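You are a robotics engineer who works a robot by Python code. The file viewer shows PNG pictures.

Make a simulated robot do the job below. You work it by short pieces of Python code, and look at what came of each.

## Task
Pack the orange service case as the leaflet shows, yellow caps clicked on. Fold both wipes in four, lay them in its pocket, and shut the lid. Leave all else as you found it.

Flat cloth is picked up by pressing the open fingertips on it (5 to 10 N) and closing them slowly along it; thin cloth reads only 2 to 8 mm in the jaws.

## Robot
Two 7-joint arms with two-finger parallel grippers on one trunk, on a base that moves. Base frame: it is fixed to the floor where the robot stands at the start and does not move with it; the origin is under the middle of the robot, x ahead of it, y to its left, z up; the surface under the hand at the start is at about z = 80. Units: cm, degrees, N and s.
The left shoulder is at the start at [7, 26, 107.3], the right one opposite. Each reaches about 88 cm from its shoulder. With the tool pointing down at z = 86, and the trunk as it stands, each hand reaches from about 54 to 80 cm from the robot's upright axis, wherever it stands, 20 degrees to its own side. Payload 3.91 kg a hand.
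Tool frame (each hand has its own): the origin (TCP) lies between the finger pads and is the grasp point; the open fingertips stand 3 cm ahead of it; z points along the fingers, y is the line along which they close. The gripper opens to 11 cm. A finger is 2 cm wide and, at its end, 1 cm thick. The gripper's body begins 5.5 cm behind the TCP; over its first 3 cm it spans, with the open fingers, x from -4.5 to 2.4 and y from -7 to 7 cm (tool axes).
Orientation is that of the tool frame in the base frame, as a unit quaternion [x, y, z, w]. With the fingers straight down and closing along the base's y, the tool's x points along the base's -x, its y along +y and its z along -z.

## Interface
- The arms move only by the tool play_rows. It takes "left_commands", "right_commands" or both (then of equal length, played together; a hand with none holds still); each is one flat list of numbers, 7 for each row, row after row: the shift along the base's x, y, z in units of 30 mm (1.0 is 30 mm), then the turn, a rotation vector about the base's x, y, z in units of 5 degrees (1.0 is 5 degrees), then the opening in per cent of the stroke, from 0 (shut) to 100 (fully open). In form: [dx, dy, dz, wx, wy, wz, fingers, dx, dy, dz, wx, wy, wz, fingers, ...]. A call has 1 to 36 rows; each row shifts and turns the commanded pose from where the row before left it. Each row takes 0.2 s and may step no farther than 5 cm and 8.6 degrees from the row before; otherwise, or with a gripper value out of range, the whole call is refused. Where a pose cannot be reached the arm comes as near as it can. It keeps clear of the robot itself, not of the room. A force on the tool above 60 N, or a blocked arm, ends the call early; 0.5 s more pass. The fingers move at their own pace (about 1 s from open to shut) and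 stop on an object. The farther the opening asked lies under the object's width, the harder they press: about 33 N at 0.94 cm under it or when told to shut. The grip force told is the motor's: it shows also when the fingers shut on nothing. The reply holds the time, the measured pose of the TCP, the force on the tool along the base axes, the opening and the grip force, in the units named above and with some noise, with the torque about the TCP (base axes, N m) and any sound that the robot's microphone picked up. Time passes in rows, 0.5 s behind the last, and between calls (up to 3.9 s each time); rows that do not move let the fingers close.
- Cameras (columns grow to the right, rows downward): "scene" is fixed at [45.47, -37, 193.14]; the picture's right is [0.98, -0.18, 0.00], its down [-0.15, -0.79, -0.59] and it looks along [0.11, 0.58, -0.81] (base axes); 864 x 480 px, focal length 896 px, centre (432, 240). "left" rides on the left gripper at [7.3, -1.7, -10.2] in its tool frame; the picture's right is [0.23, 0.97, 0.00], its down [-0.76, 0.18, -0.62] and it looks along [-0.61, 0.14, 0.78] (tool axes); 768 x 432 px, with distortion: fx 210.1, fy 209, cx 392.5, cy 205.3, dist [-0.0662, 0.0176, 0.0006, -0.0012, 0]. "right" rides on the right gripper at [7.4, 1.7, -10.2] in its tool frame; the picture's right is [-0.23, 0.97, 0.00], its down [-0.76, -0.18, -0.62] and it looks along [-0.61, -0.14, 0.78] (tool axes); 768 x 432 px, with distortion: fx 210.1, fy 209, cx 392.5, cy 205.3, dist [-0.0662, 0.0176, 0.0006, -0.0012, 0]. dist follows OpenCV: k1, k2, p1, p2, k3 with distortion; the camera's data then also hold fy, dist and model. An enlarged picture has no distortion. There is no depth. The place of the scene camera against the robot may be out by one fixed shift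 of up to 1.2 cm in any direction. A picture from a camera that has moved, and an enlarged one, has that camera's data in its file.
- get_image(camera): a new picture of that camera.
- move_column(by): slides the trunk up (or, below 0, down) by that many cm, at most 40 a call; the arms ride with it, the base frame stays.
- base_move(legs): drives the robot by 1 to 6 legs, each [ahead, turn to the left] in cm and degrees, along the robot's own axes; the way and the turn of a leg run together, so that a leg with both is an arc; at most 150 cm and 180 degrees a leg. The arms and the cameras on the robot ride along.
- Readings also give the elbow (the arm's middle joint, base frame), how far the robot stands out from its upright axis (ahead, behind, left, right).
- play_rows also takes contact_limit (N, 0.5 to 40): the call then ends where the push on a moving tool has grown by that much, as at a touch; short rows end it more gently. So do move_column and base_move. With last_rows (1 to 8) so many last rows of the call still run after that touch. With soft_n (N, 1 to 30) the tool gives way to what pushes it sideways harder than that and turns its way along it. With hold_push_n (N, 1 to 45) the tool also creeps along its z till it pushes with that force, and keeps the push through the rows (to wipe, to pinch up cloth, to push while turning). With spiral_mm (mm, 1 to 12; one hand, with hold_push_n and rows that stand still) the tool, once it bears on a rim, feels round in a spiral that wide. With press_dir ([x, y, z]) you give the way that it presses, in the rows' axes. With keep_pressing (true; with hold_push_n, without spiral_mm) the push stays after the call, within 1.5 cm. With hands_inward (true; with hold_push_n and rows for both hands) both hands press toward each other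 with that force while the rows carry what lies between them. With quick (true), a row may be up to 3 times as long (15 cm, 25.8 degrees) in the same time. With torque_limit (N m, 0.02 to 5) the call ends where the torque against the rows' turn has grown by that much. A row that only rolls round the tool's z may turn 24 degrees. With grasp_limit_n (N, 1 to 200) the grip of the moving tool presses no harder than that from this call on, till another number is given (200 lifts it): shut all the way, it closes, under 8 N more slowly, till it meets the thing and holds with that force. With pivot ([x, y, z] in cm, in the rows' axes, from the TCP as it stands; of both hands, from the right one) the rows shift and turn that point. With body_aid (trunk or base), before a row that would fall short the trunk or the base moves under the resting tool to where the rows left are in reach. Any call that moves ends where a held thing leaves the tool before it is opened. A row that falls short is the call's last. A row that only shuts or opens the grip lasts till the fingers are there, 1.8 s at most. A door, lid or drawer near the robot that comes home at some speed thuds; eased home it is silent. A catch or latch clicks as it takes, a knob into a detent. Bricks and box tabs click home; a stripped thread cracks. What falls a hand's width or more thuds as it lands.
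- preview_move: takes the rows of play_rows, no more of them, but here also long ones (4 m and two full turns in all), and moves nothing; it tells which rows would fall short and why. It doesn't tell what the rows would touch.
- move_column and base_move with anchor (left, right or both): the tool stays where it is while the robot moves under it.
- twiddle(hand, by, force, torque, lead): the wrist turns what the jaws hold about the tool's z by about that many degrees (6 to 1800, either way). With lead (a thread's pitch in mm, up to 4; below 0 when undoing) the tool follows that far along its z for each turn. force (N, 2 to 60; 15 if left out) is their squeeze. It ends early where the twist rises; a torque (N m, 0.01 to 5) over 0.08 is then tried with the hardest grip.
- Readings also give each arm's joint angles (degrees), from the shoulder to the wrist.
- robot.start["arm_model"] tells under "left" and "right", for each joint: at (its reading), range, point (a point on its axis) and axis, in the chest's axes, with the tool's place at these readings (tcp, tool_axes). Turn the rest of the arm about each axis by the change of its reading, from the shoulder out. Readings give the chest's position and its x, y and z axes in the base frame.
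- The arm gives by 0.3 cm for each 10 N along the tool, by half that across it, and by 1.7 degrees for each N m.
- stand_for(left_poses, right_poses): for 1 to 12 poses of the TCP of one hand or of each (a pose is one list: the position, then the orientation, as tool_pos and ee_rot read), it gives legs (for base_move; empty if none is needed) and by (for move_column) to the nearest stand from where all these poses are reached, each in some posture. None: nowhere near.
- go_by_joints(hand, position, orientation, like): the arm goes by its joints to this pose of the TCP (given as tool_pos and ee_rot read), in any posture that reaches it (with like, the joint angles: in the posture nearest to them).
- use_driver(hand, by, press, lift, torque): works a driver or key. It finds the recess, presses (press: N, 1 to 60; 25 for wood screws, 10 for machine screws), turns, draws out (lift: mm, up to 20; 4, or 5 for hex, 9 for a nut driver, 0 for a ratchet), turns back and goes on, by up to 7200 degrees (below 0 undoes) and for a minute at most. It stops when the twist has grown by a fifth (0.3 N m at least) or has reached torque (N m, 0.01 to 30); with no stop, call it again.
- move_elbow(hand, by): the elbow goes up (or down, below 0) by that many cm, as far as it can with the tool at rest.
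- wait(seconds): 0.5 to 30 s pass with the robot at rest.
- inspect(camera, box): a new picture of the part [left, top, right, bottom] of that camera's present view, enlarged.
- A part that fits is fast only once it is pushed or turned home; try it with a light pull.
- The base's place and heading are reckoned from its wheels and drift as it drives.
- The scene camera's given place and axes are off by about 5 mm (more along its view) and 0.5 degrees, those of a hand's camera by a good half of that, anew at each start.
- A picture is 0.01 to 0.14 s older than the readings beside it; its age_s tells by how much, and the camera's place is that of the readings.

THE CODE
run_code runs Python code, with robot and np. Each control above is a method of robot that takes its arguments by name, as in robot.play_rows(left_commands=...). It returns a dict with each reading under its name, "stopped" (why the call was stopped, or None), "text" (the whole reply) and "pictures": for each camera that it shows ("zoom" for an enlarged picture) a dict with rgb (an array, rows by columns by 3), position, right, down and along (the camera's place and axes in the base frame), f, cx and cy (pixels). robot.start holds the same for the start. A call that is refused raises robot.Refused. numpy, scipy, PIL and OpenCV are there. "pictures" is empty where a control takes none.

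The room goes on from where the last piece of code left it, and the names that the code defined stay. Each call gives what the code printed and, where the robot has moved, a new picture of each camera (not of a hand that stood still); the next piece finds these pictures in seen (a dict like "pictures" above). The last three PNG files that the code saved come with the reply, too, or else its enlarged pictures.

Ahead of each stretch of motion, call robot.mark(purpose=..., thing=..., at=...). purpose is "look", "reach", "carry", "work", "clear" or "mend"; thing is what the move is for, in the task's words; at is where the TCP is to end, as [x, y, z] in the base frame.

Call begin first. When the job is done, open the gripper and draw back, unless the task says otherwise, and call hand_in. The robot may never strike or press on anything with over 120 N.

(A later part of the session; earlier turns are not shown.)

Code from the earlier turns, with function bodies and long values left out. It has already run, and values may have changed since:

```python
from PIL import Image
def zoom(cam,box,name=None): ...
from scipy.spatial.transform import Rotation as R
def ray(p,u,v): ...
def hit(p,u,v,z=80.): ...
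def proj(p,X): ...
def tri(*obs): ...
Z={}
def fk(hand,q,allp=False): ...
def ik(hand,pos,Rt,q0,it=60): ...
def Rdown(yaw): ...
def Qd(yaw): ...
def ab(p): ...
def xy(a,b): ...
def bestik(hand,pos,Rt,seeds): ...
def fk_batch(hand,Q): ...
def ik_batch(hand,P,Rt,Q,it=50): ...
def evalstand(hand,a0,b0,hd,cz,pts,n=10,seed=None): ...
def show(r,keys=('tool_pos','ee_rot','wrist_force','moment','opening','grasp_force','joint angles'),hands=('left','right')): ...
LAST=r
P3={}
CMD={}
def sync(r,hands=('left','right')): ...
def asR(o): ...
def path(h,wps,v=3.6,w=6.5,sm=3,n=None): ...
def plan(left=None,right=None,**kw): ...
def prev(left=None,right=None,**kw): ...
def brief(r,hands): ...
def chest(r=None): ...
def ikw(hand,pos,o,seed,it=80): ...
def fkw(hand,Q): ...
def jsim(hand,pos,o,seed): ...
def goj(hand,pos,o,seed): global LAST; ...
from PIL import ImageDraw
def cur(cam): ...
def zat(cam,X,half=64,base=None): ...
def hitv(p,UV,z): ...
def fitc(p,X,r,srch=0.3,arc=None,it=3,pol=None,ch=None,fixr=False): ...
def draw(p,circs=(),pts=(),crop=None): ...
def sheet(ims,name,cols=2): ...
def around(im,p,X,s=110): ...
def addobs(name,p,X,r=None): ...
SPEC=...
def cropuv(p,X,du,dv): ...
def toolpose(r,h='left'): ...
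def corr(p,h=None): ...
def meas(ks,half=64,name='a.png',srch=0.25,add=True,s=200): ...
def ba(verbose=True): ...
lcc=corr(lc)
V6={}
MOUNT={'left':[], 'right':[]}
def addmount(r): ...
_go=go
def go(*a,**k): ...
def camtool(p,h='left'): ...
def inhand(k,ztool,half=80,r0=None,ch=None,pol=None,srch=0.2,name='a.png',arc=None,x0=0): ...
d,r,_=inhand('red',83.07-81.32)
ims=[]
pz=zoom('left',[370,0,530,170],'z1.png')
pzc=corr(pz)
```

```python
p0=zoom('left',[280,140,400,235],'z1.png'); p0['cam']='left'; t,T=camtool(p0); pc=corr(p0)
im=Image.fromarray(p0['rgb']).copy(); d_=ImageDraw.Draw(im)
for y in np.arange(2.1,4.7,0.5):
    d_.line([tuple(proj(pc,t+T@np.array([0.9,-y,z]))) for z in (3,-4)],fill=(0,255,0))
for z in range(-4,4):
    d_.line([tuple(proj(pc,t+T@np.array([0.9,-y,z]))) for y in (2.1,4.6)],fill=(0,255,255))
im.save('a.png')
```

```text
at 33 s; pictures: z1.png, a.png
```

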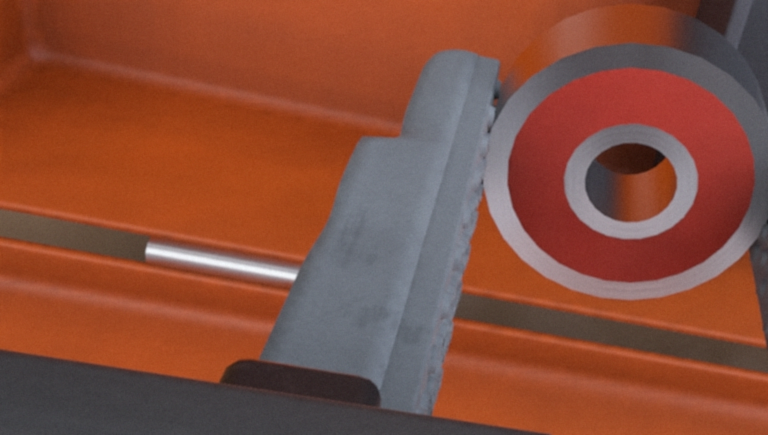

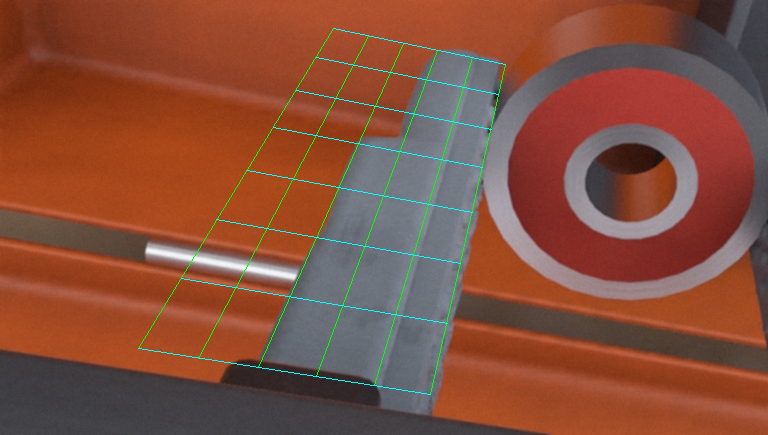

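```python
def aim(k,d,yaw=20):
    return P3[k][:2]-(Rdown(yaw)@np.array([d[0],d[1],0]))[:2]
a_=aim('p3',d); print(a_)
go(left=[([*a_,91],20),([*a_,89.0],20,None,1.2)],v=2.5)
p0=zat('left',P3['p3'],80); draw(corr(p0),[(P3['p3'],0.4),([*P3['p3'][:2],81.8],0.6)]).save('a.png')
```

```text
[52.88 53.14]
left pos [52.9, 53.21, 89.03] yaw 20.1 z [-0.004, -0.003, -1.0] F [-0.1, 0.1, -0.9] M [-0.01, -0.02, -0.01] open 4.19 grip 32.7 q [64, 83, -123, 85, -31, 2, 115]
t 34.7 stopped None ["left joints allow a turn about the tool's z of: [290.0, -60.0]"]
at 35 s; pictures: scene, left, a.png
```

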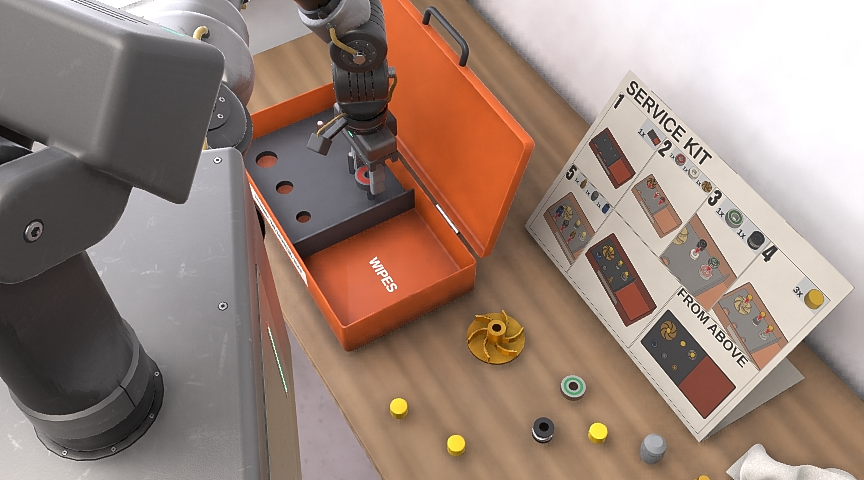

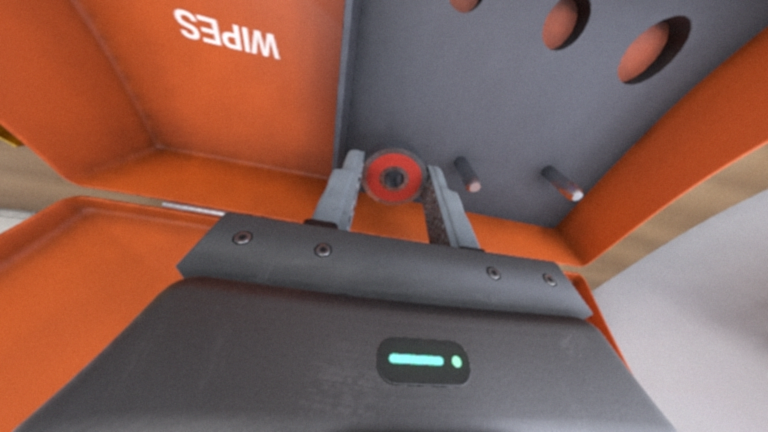

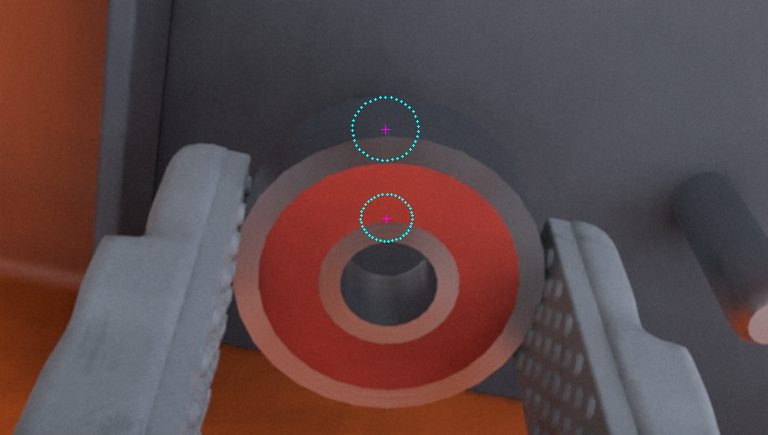

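```python
for k in ('p1','p2','p3'): SPEC[k]=(0.4,(1,1,1),-1)
meas(['p2','p1'],half=48,srch=0.18); ba(False); print({k:P3[k] for k in ('p1','p2','p3')})
r=go(left=[([*(a_-[0,0.04]),84.5],20)],v=0.35,sm=1,contact_limit=5)
```

```text
p2 [50.76 59.08 85.95] 0.401 0.003
p1 [46.7  66.85 85.97] 0.402 0.003
{'p1': array([46.69, 66.83, 85.98]), 'p2': array([50.74, 59.04, 85.98]), 'p3': array([52.85, 53.13, 85.24])}
left pos [52.91, 53.3, 84.75] yaw 20.1 z [-0.001, -0.004, -1.0] F [0.1, 0.1, -1.1] M [0.0, 0.01, 0.0] open 4.19 grip 33.7 q [56, 77, -124, 78, -23, 4, 118]
t 38.1 stopped stopped in row 13 (left hand): the force on the tool changed by as much as was asked; the commanded pose now lies on the row's line, as far along as the tool got ["left joints allow a turn about the tool's z of: [290.0, -60.0]", "stopped in row 13 (left hand): the force on the tool changed by as much as was asked; the commanded pose now lies on the row's line, as far along as the tool got"]
at 38 s; pictures: scene, left, a.png
```

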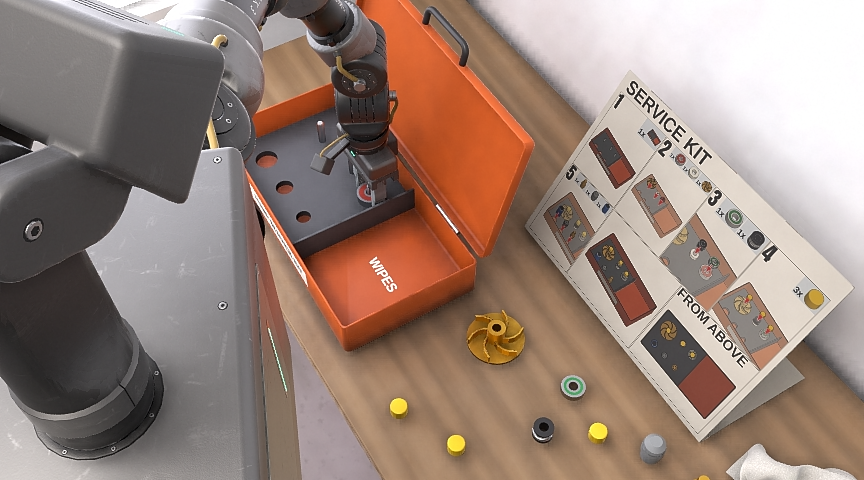

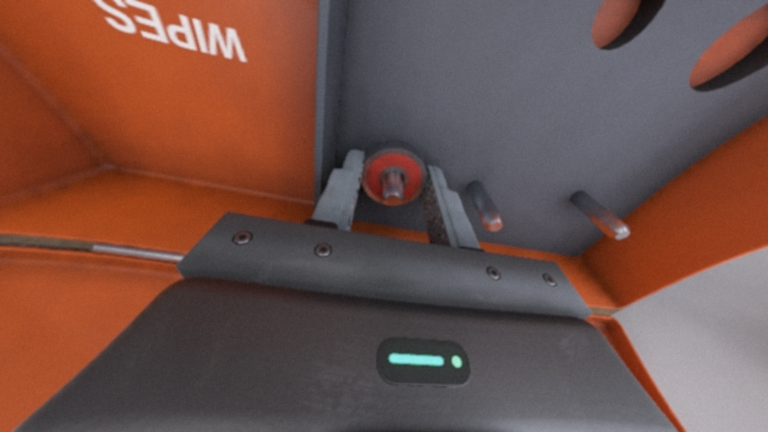

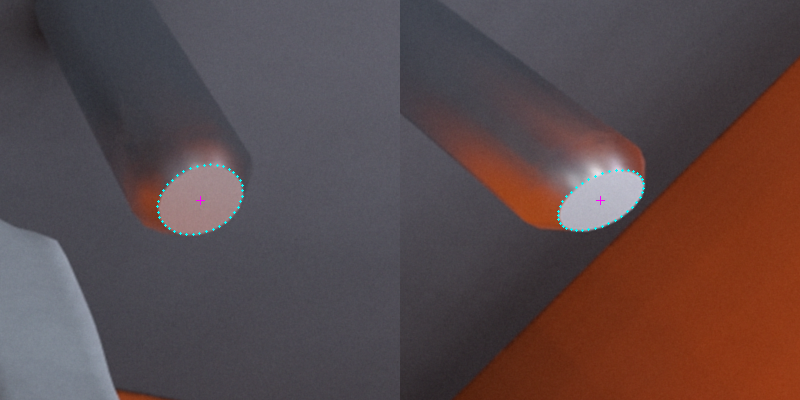

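```python
def go(left=None,right=None,v=3.6,w=6.5,sm=3,n=None,hold=0,**kw):
    global LAST
    o=plan(left,right,v=v,w=w,sm=sm,n=n)
    rows={h:np.vstack([a[0]]+[np.r_[np.zeros(6),a[1][2]]]*hold) for h,a in o.items()}
    N=len(next(iter(rows.values())))
    for i in range(0,N,36):
        r=robot.play_rows(**{h+'_commands':[float(x) for x in a[i:i+36].ravel()] for h,a in rows.items()},**kw)
        if r['stopped']: break
    LAST=r; addmount(r)
    for h,a in o.items():
        if 'hold_push_n' in kw or 'soft_n' in kw:
            CMD[h][2]=a[1][2]; sync(r,[h])
        elif r['stopped']:
            pts=CMD[h][0]+np.vstack([np.zeros(3),np.cumsum(rows[h][:,:3],0)*3]); m=np.array(r[h+'_tool_pos'])
            s=np.linspace(0,len(pts)-1,2000); fine=np.array([np.interp(s,np.arange(len(pts)),pts[:,i]) for i in range(3)]).T
            j=np.linalg.norm(fine-m,axis=1).argmin(); k=min(int(np.ceil(s[j])),len(rows[h])); Rc=CMD[h][1]
            for x in rows[h][:k]: Rc=R.from_rotvec(np.radians(x[3:6]*5))*Rc
            CMD[h]=[fine[j] if np.linalg.norm(fine[j]-m)<0.3 else m,Rc,rows[h][max(k-1,0),6]]
        else: CMD[h]=a[1]
    brief(r,o.keys()); return r
def brief(r,hands):
    for h in hands:
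        T=R.from_quat(r[h+'_ee_rot']).as_matrix()
        print(h,'pos',r[h+'_tool_pos'],'yaw %.1f'%np.degrees(np.arctan2(-T[0,1],T[1,1])),'z',T[:,2].round(3).tolist(),'F',r[h+'_wrist_force'],'M',r[h+'_moment'],'open',r[h+'_opening'],'grip',r[h+'_grasp_force'],'q',np.round(r[h+'_joint angles']).astype(int).tolist())
    known=('clock','left_','right_','trunk travel','robot x','stands out','chest','left joints allow','right joints allow')
    print('t',r['clock'],[l for l in r['text'].split('\n') if not l.startswith(known)])
CMD['left'][0]=np.array([52.88,53.20,84.75]); CMD['left'][1]=R.from_rotvec([-0.002,0.003,0])*asR(20); print(CMD['left'][1].as_matrix()[:,2].round(4).tolist())
meas(['p3','p2','p1'],half=48,srch=0.18); ba(False); print({k:P3[k] for k in ('p1','p2','p3')})
robot.mark(purpose='clear',thing='red bearing',at=[52.9,53.2,93])
go(left=[(None,None,43)],sm=1,n=1,hold=1)
def back(to,yaw,op,z1=94):
    p=CMD['left'][0]
    return [([p[0],p[1],91],None,None,2.8),([*xy(min(ab(p)[0],65),ab(p)[1]-8),z1],20,op),([*xy(62,10),z1],12),([to[0],to[1],z1-2],yaw),(to,yaw,None,2.5)]
robot.mark(purpose='reach',thing='white ring',at=[*P3['white'][:2],83.07])
W=back([*P3['white'][:2],85.2],-20,45); r=prev(left=W)
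if 'every row' in r['text']: go(left=W); meas(['white'],half=64)
```

```text
[-0.003, -0.002, -1.0]
p3 [52.9  53.15 85.24] 0.415 0.008
p2 [50.79 59.08 85.98] 0.402 0.005
p1 [46.72 66.9  85.98] 0.404 0.005
{'p1': array([46.7 , 66.79, 86.03]), 'p2': array([50.74, 59.01, 86.03]), 'p3': array([52.85, 53.11, 85.3 ])}
left pos [52.81, 53.2, 84.75] yaw 20.1 z [-0.004, -0.003, -1.0] F [0.0, -0.1, 0.0] M [0.01, 0.01, -0.01] open 4.69 grip 0.0 q [56, 77, -124, 78, -23, 4, 118]
t 39.0 []
{'left': 27} every row is in reach
left pos [80.38, -7.2, 85.26] yaw -19.7 z [0.002, -0.0, -1.0] F [0.1, -0.1, 0.3] M [0.01, 0.0, 0.0] open 4.98 grip 0.1 q [68, -2, -116, 52, -57, -3, 130]
t 44.8 []
white [80.39 -7.19 80.9 ] 1.508 0.003
at 45 s; pictures: scene, left, a.png
```

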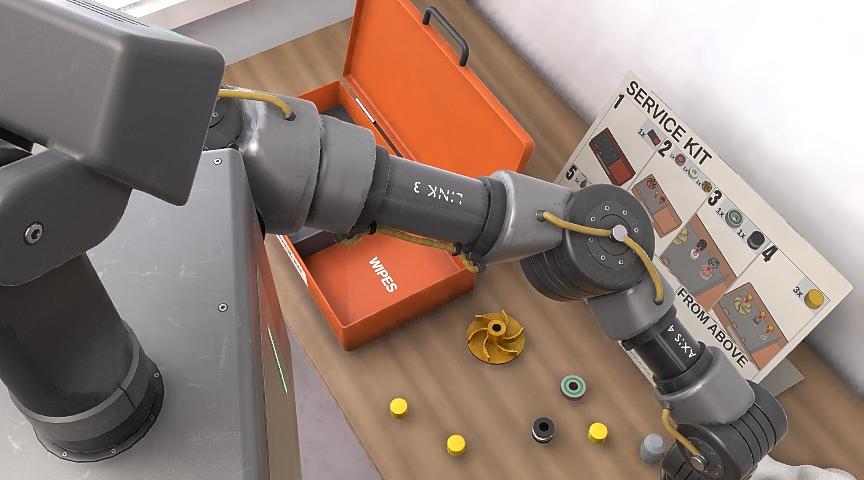

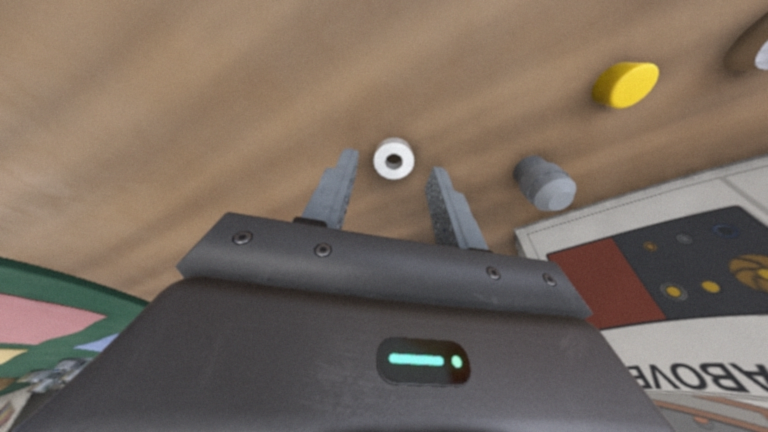

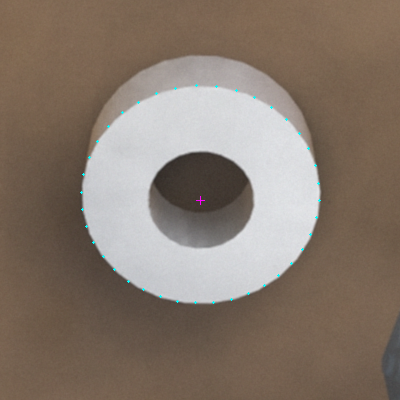

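```python
def grab(xy_,z,yaw,pct,hold=3,**kw):
    go(left=[([*xy_,z],yaw)],v=1.2,sm=2)
    return go(left=[(None,None,pct)],sm=1,n=1,hold=hold,**kw)
def grab(xy_,z,yaw,pct,hold=4,**kw):
    global LAST
    rows,c=path('left',[([*xy_,z],yaw)],v=1.0,sm=2)
    rows=np.vstack([rows,np.r_[np.zeros(6),c[2]]]+[np.r_[np.zeros(6),pct]]*hold); c[2]=pct
    r=robot.play_rows(left_commands=[float(x) for x in rows.ravel()],**kw); LAST=r; addmount(r); CMD['left']=c; brief(r,['left']); return r
def over(to,z1=94.5,zl=90):
    p=CMD['left'][0]; A=ab(np.array(to))
    W=[([p[0],p[1],zl],None,None,2.8)]
    if ab(p)[1]<-8: W.append(([*xy(min(ab(p)[0],64),-3),z1],0))
    return W+[([*xy(min(62,A[0]),14),z1],20),([to[0],to[1],z1-1.5],20),(to,20,None,1.6)]
grab((80.36,-7.16),83.03,-20,15)
robot.mark(purpose='carry',thing='white ring',at=[*P3['p2'][:2],84.8])
d,_,_=inhand('white',83.08-81.0,half=64)
if LAST['left_opening']>2.6:
    a_=aim('p2',d); W=over([*a_,89.7]); r=prev(left=W)
    if 'every row' in r['text']: go(left=W); meas(['p1','p3'],half=48,srch=0.18,name='b.png',add=False); print(a_)
```

```text
left pos [80.34, -7.21, 83.07] yaw -19.8 z [0.002, -0.0, -1.0] F [-0.1, 0.0, -0.1] M [0.0, -0.01, 0.0] open 2.84 grip 32.8 q [65, -4, -118, 46, -55, -2, 127]
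t 47.3 []
in hand white [ 0.04 -0.03  2.08] r 1.496 e 0.003
{'left': 28} every row is in reach
left pos [50.7, 59.02, 89.75] yaw 20.1 z [-0.0, 0.002, -1.0] F [-0.1, 0.2, 0.1] M [-0.03, -0.01, 0.0] open 2.84 grip 33.3 q [55, 85, -116, 75, -30, 10, 108]
t 53.4 []
p1 [46.71 66.81 86.03] 0.399 0.003
p3 [52.86 53.18 85.3 ] 0.396 0.003
[50.77 59.04]
at 53 s; pictures: scene, left, a.png, b.png
```

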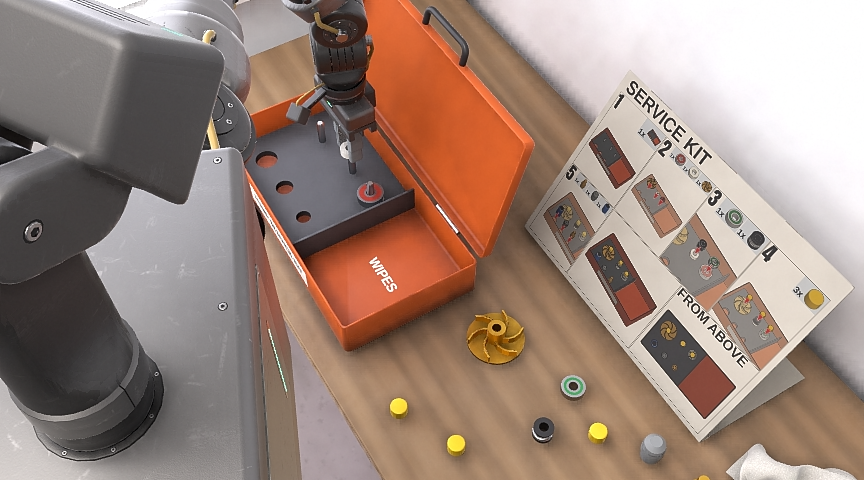

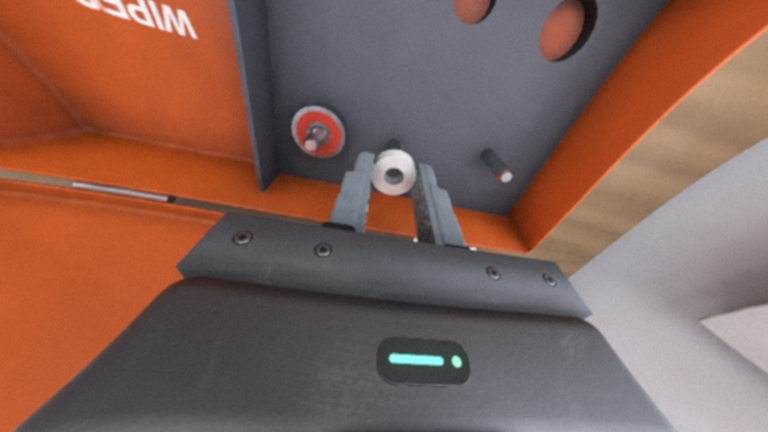

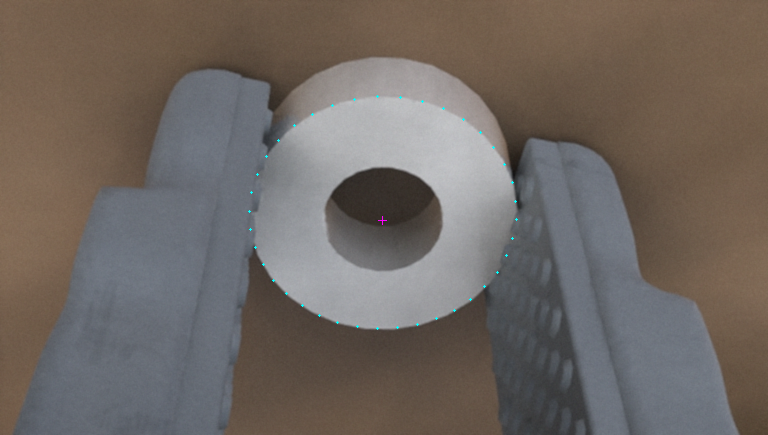

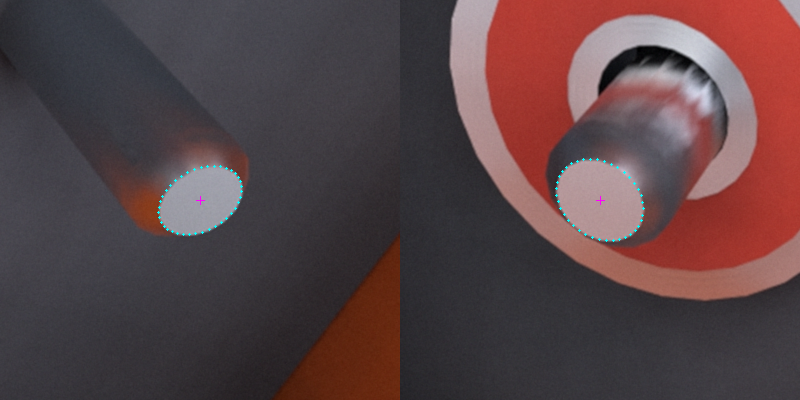

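```python
def fix(a_):
    e=np.array(LAST['left_tool_pos'][:2])-CMD['left'][0][:2]
    return np.array(a_)-0.6*e
r=go(left=[([*fix(a_),88.8],20),([*fix(a_),84.5],20)],v=0.4,sm=1,contact_limit=5)
if r['left_tool_pos'][2]<85.0:
    robot.mark(purpose='clear',thing='white ring',at=[*a_,91])
    go(left=[(None,None,34)],sm=1,n=1,hold=1)
    robot.mark(purpose='reach',thing='impeller',at=[*P3['imp'][:2],84.9])
    p=CMD['left'][0]
    W=[([p[0],p[1],91],None,None,2.8),([*xy(64,30),94],20,42),([*xy(64,8),94],14),([*P3['imp'][:2],92],10),([*P3['imp'][:2],87.3],10,None,2.5)]
    r=prev(left=W)
    if 'every row' in r['text']: go(left=W); o=meas(['imp'],half=80)
```

```text
left pos [50.8, 59.11, 84.73] yaw 20.1 z [-0.0, 0.002, -1.0] F [0.3, 1.2, 0.8] M [0.02, -0.01, 0.0] open 2.84 grip 32.6 q [46, 77, -117, 66, -20, 14, 113]
t 57.1 ["stopped in row 14 (left hand): the force on the tool changed by as much as was asked; the commanded pose now lies on the row's line, as far along as the tool got"]
left pos [50.8, 59.0, 84.71] yaw 20.1 z [-0.0, 0.002, -1.0] F [-0.1, 0.0, 0.1] M [0.01, -0.01, 0.0] open 3.76 grip 0.1 q [46, 77, -117, 66, -20, 13, 113]
t 57.8 []
{'left': 18} every row is in reach
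left pos [66.69, 24.93, 87.26] yaw 9.9 z [-0.004, -0.0, -1.0] F [0.0, 0.0, 0.0] M [0.01, -0.01, 0.0] open 4.55 grip 0.1 q [61, 53, -106, 99, -53, -22, 142]
t 61.8 []
imp [66.63 24.98 83.28] 0.659 0.003
at 62 s; pictures: scene, left, a.png
```

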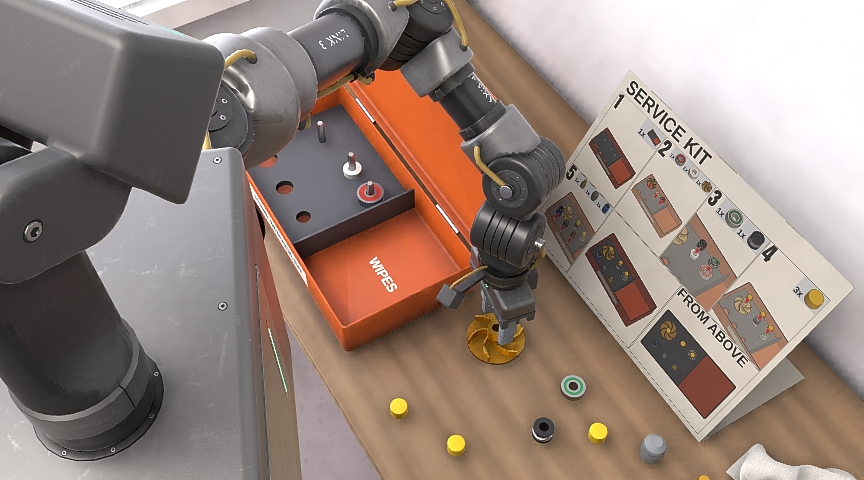

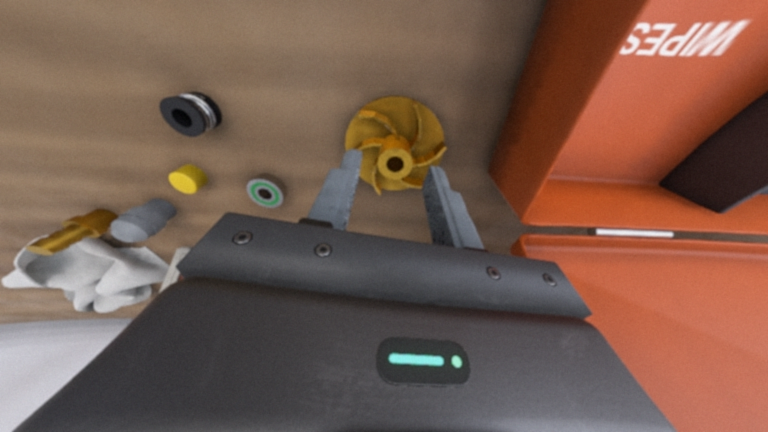

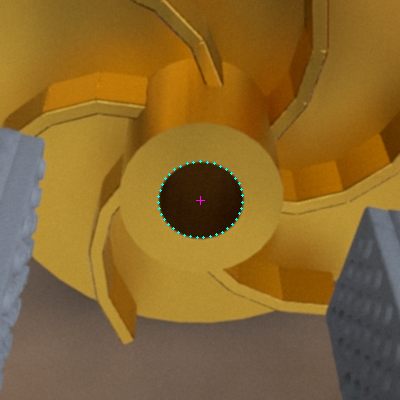

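```python
grab((66.64,25.02),84.95,10,12)
robot.mark(purpose='carry',thing='impeller',at=[*P3['p1'][:2],86.6])
zt=LAST['left_tool_pos'][2]; d,_,_=inhand('imp',zt-83.28,half=64)
if LAST['left_opening']>2.2:
    a_=aim('p1',d); p=CMD['left'][0]
    W=[([p[0]-0.5,p[1]-0.5,94.5],None,None,2.6),([*xy(64,12),96.5],20),([*xy(65,40),95.5],20),([*a_,94.5],20),([*a_,91.6],20,None,1.5)]; r=prev(left=W,v=3.2)
    if 'every row' in r['text']: go(left=W,v=3.2); meas(['p2','p3'],half=48,srch=0.18,name='b.png',add=False); print(a_); d,_,_=inhand('imp',zt-83.28,half=100)
```

```text
left pos [66.55, 25.01, 84.95] yaw 9.9 z [-0.004, -0.0, -1.0] F [-0.7, 0.5, 0.3] M [0.0, -0.06, -0.03] open 2.44 grip 32.7 q [58, 52, -106, 95, -50, -22, 139]
t 64.3 []
in hand imp [-0.09 -0.04  1.67] r 0.661 e 0.003
{'left': 23} every row is in reach
left pos [46.57, 66.81, 91.54] yaw 20.0 z [0.002, 0.0, -1.0] F [-0.2, -0.4, -3.3] M [0.06, -0.03, 0.0] open 2.38 grip 33.3 q [50, 86, -118, 60, -24, 25, 103]
t 69.6 []
p2 [50.73 59.14 86.03] 0.396 0.003
p3 [52.85 53.25 85.3 ] 0.398 0.003
[46.6 66.8]
in hand imp [-0.07 -0.05  1.67] r 0.656 e 0.003
at 70 s; pictures: scene, left, b.png, a.png
```

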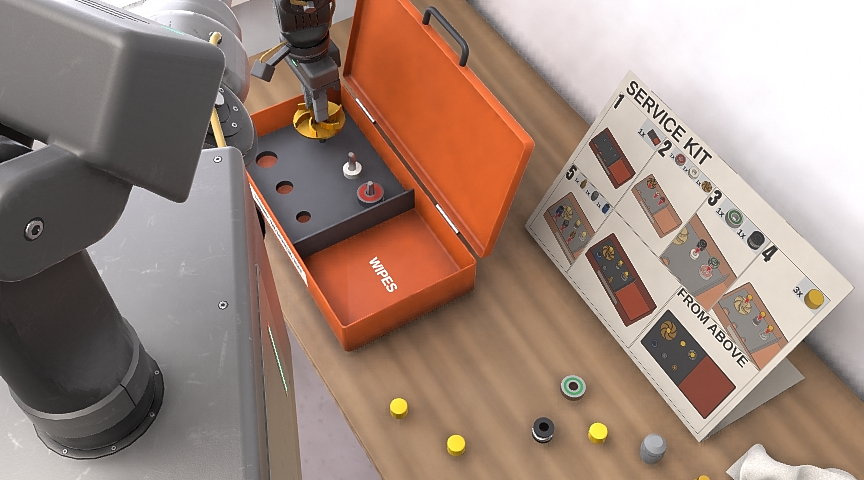

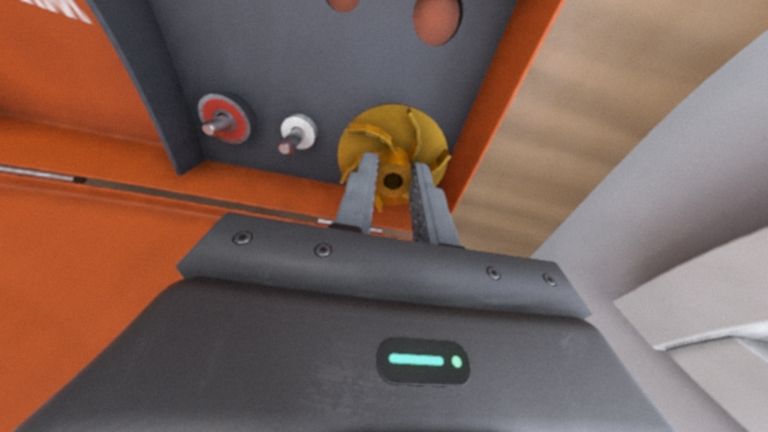

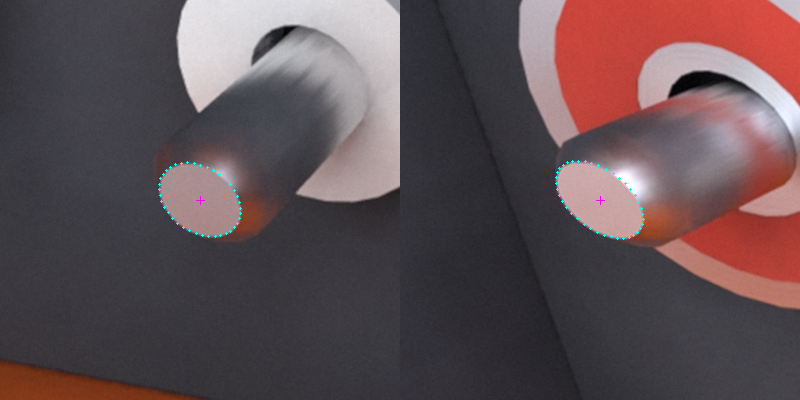

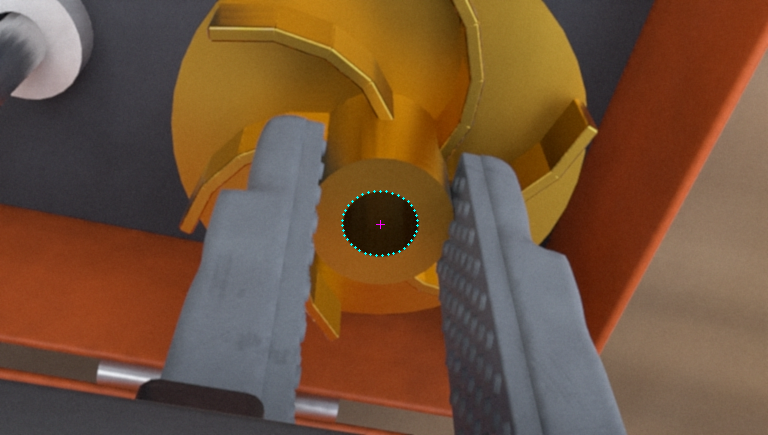

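```python
meas(['p2','p3'],half=48,srch=0.18,name='b.png'); ba(False); print({k:P3[k] for k in ('p1','p2','p3')})
a_=aim('p1',d)+[0,0.05]; print(a_)
r=go(left=[([*fix(a_),90.8],20),([*fix(a_),86.3],20)],v=0.4,sm=1,contact_limit=7)
if r['left_tool_pos'][2]<86.85:
    robot.mark(purpose='clear',thing='impeller',at=[*a_,91])
    go(left=[(None,None,31)],sm=1,n=1,hold=1)
    robot.mark(purpose='reach',thing='green bearing',at=[*P3['green'][:2],83.07])
    p=CMD['left'][0]
    W=[([p[0],p[1],91],None,None,2.8),([*xy(64,38),94],20,48),([*xy(64,8),94],14),([*P3['green'][:2],91],20),([*P3['green'][:2],85.2],20,None,2.5)]
    r=prev(left=W)
    if 'every row' in r['text']: go(left=W); o=meas(['green'],half=64)
```

```text
p2 [50.73 59.14 86.03] 0.396 0.003
p3 [52.85 53.25 85.3 ] 0.398 0.003
{'p1': array([46.73, 66.81, 86.01]), 'p2': array([50.78, 59.09, 85.93]), 'p3': array([52.91, 53.16, 85.2 ])}
[46.65 66.89]
left pos [46.68, 66.88, 86.65] yaw 20.0 z [0.002, 0.002, -1.0] F [0.2, 0.5, -1.6] M [0.09, 0.01, -0.01] open 2.38 grip 33.0 q [38, 77, -117, 50, -13, 29, 111]
t 73.2 ["stopped in row 14 (left hand): the force on the tool changed by as much as was asked; the commanded pose now lies on the row's line, as far along as the tool got"]
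left pos [46.57, 66.83, 86.62] yaw 20.0 z [0.002, 0.002, -1.0] F [0.1, 0.0, 0.1] M [0.01, 0.01, 0.0] open 3.37 grip 0.0 q [38, 77, -117, 50, -13, 29, 111]
t 73.9 []
{'left': 24} every row is in reach
left pos [75.3, 15.04, 85.26] yaw 20.0 z [-0.002, -0.0, -1.0] F [0.0, -0.2, 0.2] M [0.03, -0.01, 0.0] open 5.18 grip 0.0 q [62, 34, -102, 80, -58, -18, 155]
t 79.1 []
green [75.34 15.04 81.12] 1.337 0.003
at 79 s; pictures: scene, left, b.png, a.png
```

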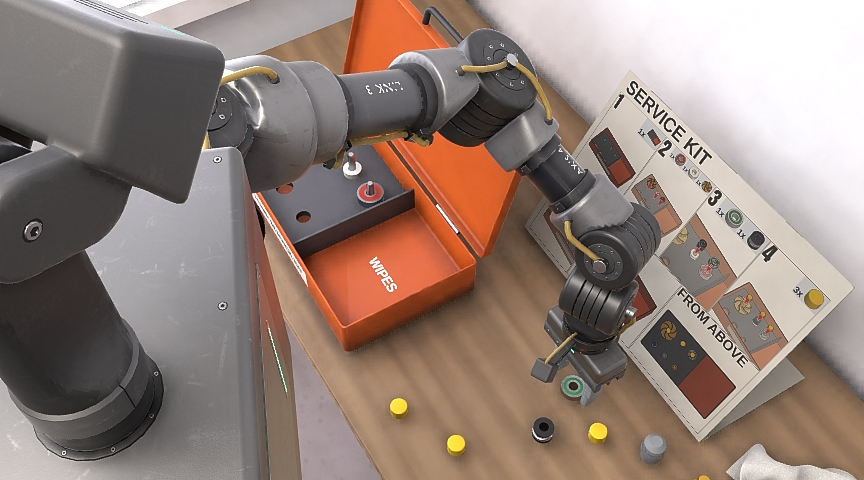

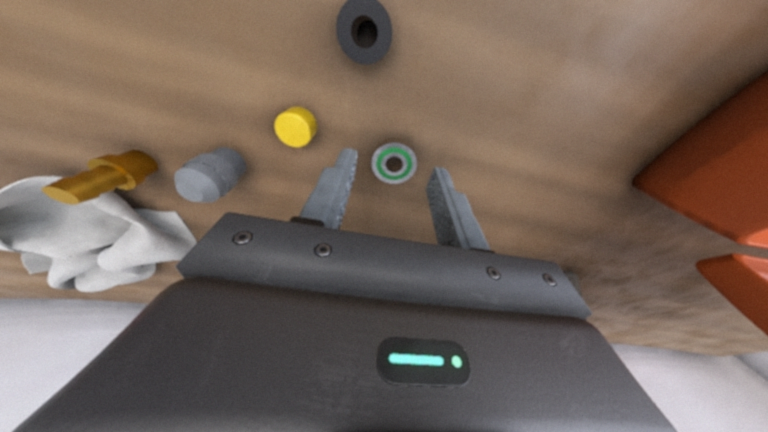

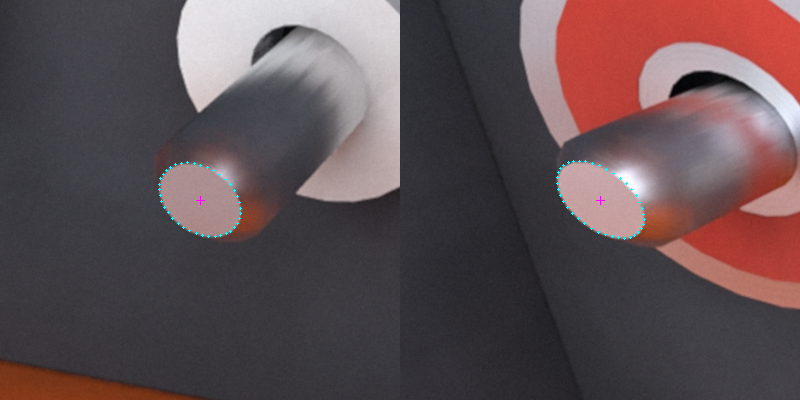

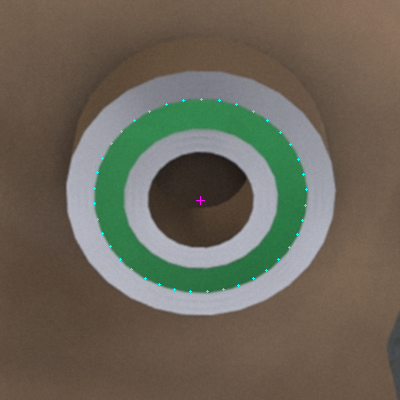

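```python
Z['g_cap']=zoom('left',[250,95,340,160]); Z['g_fit']=zoom('left',[35,125,260,225]); Z['g_cap']['cam']=Z['g_fit']['cam']='left'
grab((75.36,15.12),83.02,20,19)
robot.mark(purpose='carry',thing='green bearing',at=[*P3['p3'][:2],86.1])
zt=LAST['left_tool_pos'][2]; d,_,_=inhand('green',zt-81.12,half=64)
if LAST['left_opening']>3:
    a_=aim('p3',d); W=over([*a_,88.9]); W[0]=(W[0][0],12,None,2.8); r=prev(left=W)
    if 'every row' in r['text']: go(left=W); meas(['p2','p1'],half=48,srch=0.18,name='b.png',add=False); print(a_)
```

```text
left pos [75.31, 15.08, 83.07] yaw 20.0 z [-0.002, -0.0, -1.0] F [-0.1, 0.2, 0.1] M [-0.01, -0.02, 0.0] open 3.07 grip 32.8 q [60, 33, -102, 76, -55, -18, 152]
t 81.5 []
in hand green [-0.01 -0.04  1.95] r 1.338 e 0.003
{'left': 22} every row is in reach
left pos [52.79, 53.18, 88.92] yaw 20.0 z [0.0, 0.0, -1.0] F [0.0, -0.1, -0.4] M [0.01, 0.0, -0.01] open 3.07 grip 32.7 q [49, 84, -106, 85, -33, 0, 113]
t 86.4 []
p2 [50.78 59.1  85.93] 0.401 0.003
p1 [46.72 66.82 86.01] 0.401 0.005
[52.89 53.19]
at 86 s; pictures: scene, left, a.png, b.png
```

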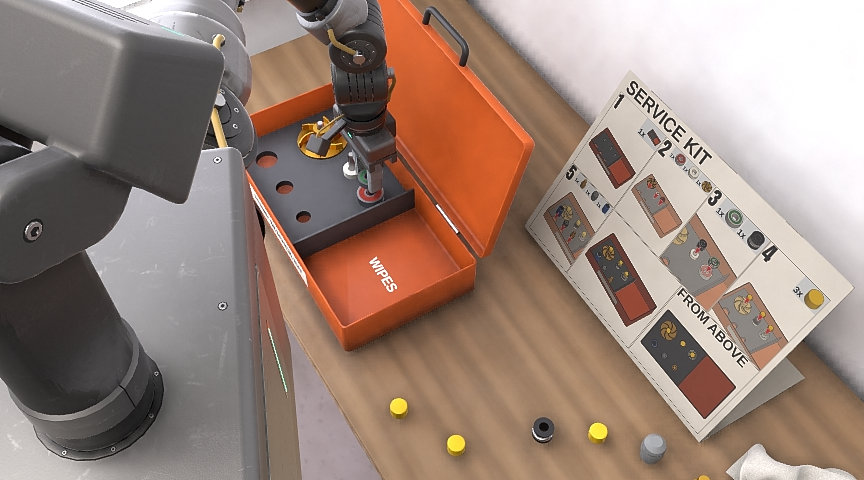

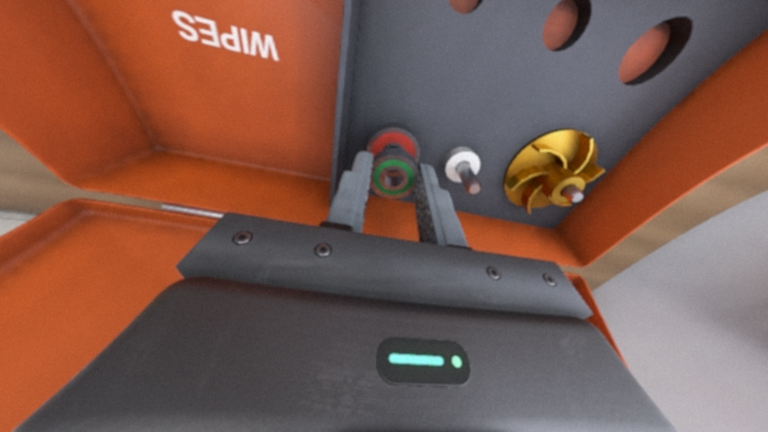

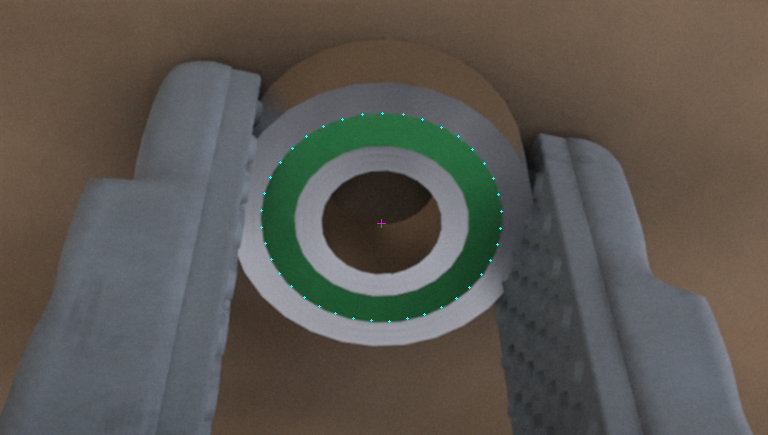

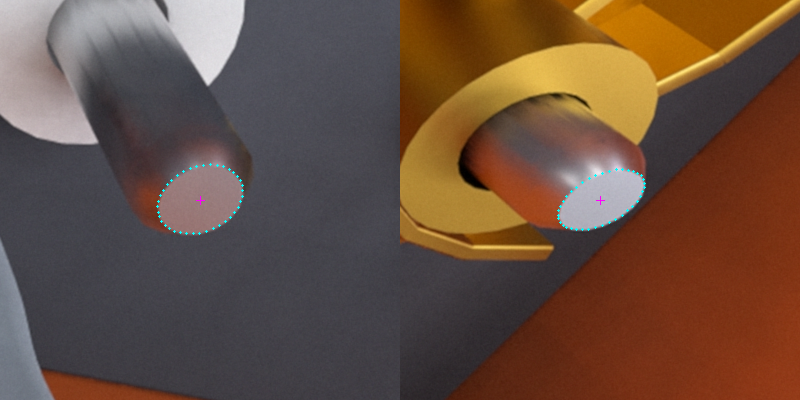

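```python
r=go(left=[([*fix(a_),88.2],20),([*fix(a_),85.8],20)],v=0.4,sm=1,contact_limit=5)
if r['left_tool_pos'][2]<86.3:
    robot.mark(purpose='clear',thing='green bearing',at=[*a_,91])
    go(left=[(None,None,37)],sm=1,n=1,hold=1)
    robot.mark(purpose='reach',thing='black seal',at=[*P3['seal'][:2],83.6])
    W=back([*P3['seal'][:2],86],0,44)
    r=prev(left=W)
    if 'every row' in r['text']: go(left=W); o=meas(['seal'],half=64)
```

```text
left pos [52.86, 53.15, 86.11] yaw 20.0 z [0.002, 0.0, -1.0] F [0.3, 0.5, 0.0] M [0.0, -0.03, 0.0] open 3.07 grip 32.3 q [50, 80, -113, 80, -27, 2, 115]
t 88.8 ["stopped in row 8 (left hand): the force on the tool changed by as much as was asked; the commanded pose now lies on the row's line, as far along as the tool got"]
left pos [52.86, 53.15, 86.09] yaw 20.0 z [0.0, 0.0, -1.0] F [0.0, -0.1, 0.1] M [0.01, -0.01, 0.0] open 4.06 grip 0.1 q [50, 80, -113, 80, -27, 2, 115]
t 89.5 []
{'left': 20} every row is in reach
left pos [69.44, 9.45, 85.99] yaw -0.0 z [0.0, 0.0, -1.0] F [0.1, -0.3, 0.3] M [0.04, 0.02, 0.0] open 4.75 grip 0.0 q [61, 32, -104, 94, -61, -26, 150]
t 94.0 []
seal [69.52  9.54 82.15] 0.669 0.003
at 94 s; pictures: scene, left, a.png
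```

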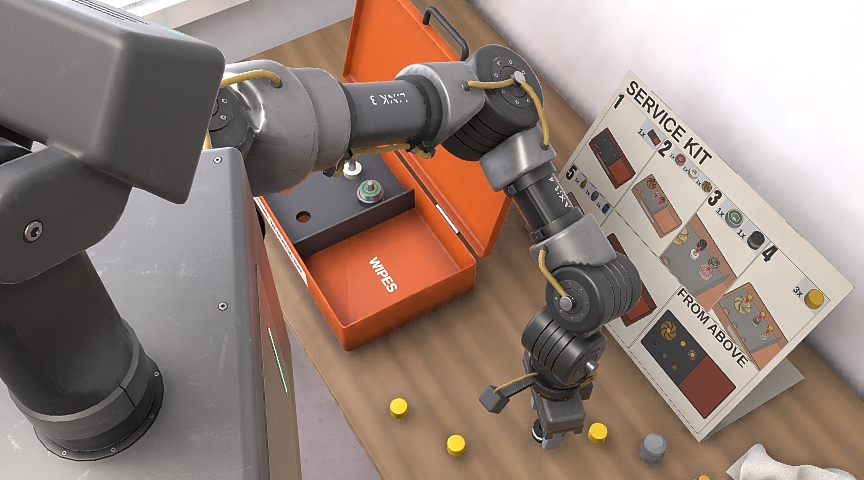

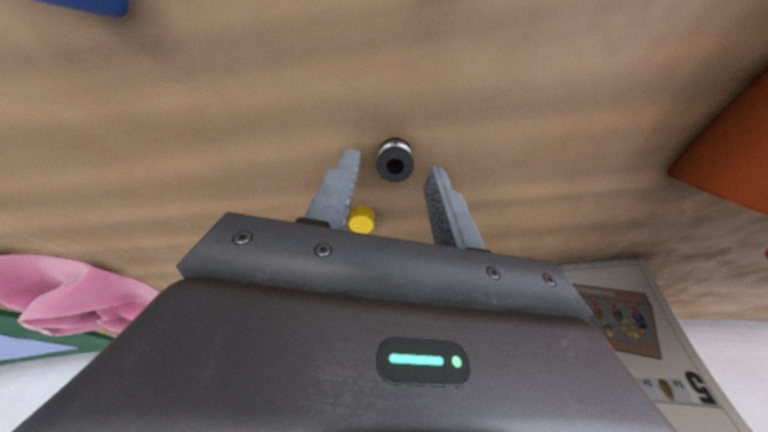

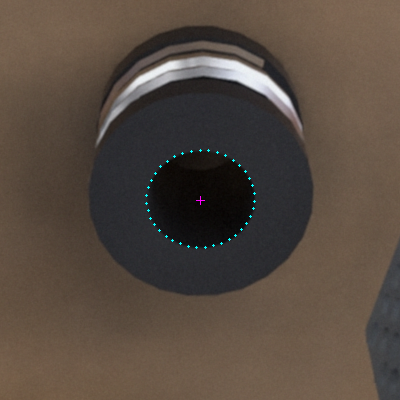

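```python
grab(fix((69.52,9.54)),83.12,0,14)
robot.mark(purpose='carry',thing='black seal',at=[*P3['p2'][:2],85.8])
zt=LAST['left_tool_pos'][2]; d,_,_=inhand('seal',zt-82.15,half=64)
if LAST['left_opening']>2.4:
    a_=aim('p2',d); W=over([*a_,89.7]); r=prev(left=W)
    if 'every row' in r['text']: go(left=W); o=meas(['p3','p1'],half=48,srch=0.18,name='b.png',add=False); print(a_)
    dev=np.mean([o[k][1]-P3[k] for k in o],0); print('dev',dev)
    if np.linalg.norm(dev)<0.15:
        r=go(left=[([*fix(a_),88.9],20),([*fix(a_),85.4],20)],v=0.4,sm=1,contact_limit=5)
```

```text
left pos [69.51, 9.55, 83.12] yaw -0.0 z [0.0, 0.0, -1.0] F [0.1, -0.1, 0.0] M [0.01, 0.01, 0.0] open 2.51 grip 31.6 q [59, 30, -106, 89, -57, -26, 146]
t 96.5 []
in hand seal [-0.07 -0.03  0.97] r 0.667 e 0.003
{'left': 22} every row is in reach
left pos [50.61, 59.05, 89.63] yaw 19.9 z [-0.002, -0.002, -1.0] F [0.1, -0.1, -0.2] M [0.01, 0.02, -0.01] open 2.51 grip 31.5 q [45, 85, -105, 74, -31, 10, 107]
t 101.3 []
p3 [52.91 53.16 85.2 ] 0.398 0.003
p1 [46.73 66.83 86.01] 0.4 0.003
[50.71 59.1 ]
dev [0.   0.01 0.  ]
left pos [50.72, 59.11, 85.79] yaw 19.9 z [-0.002, -0.002, -1.0] F [0.1, 0.2, 0.6] M [0.05, -0.04, 0.0] open 2.51 grip 31.5 q [40, 79, -106, 68, -25, 12, 109]
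t 104.2 ["stopped in row 11 (left hand): the force on the tool changed by as much as was asked; the commanded pose now lies on the row's line, as far along as the tool got"]
at 104 s; pictures: scene, left, a.png, b.png
```

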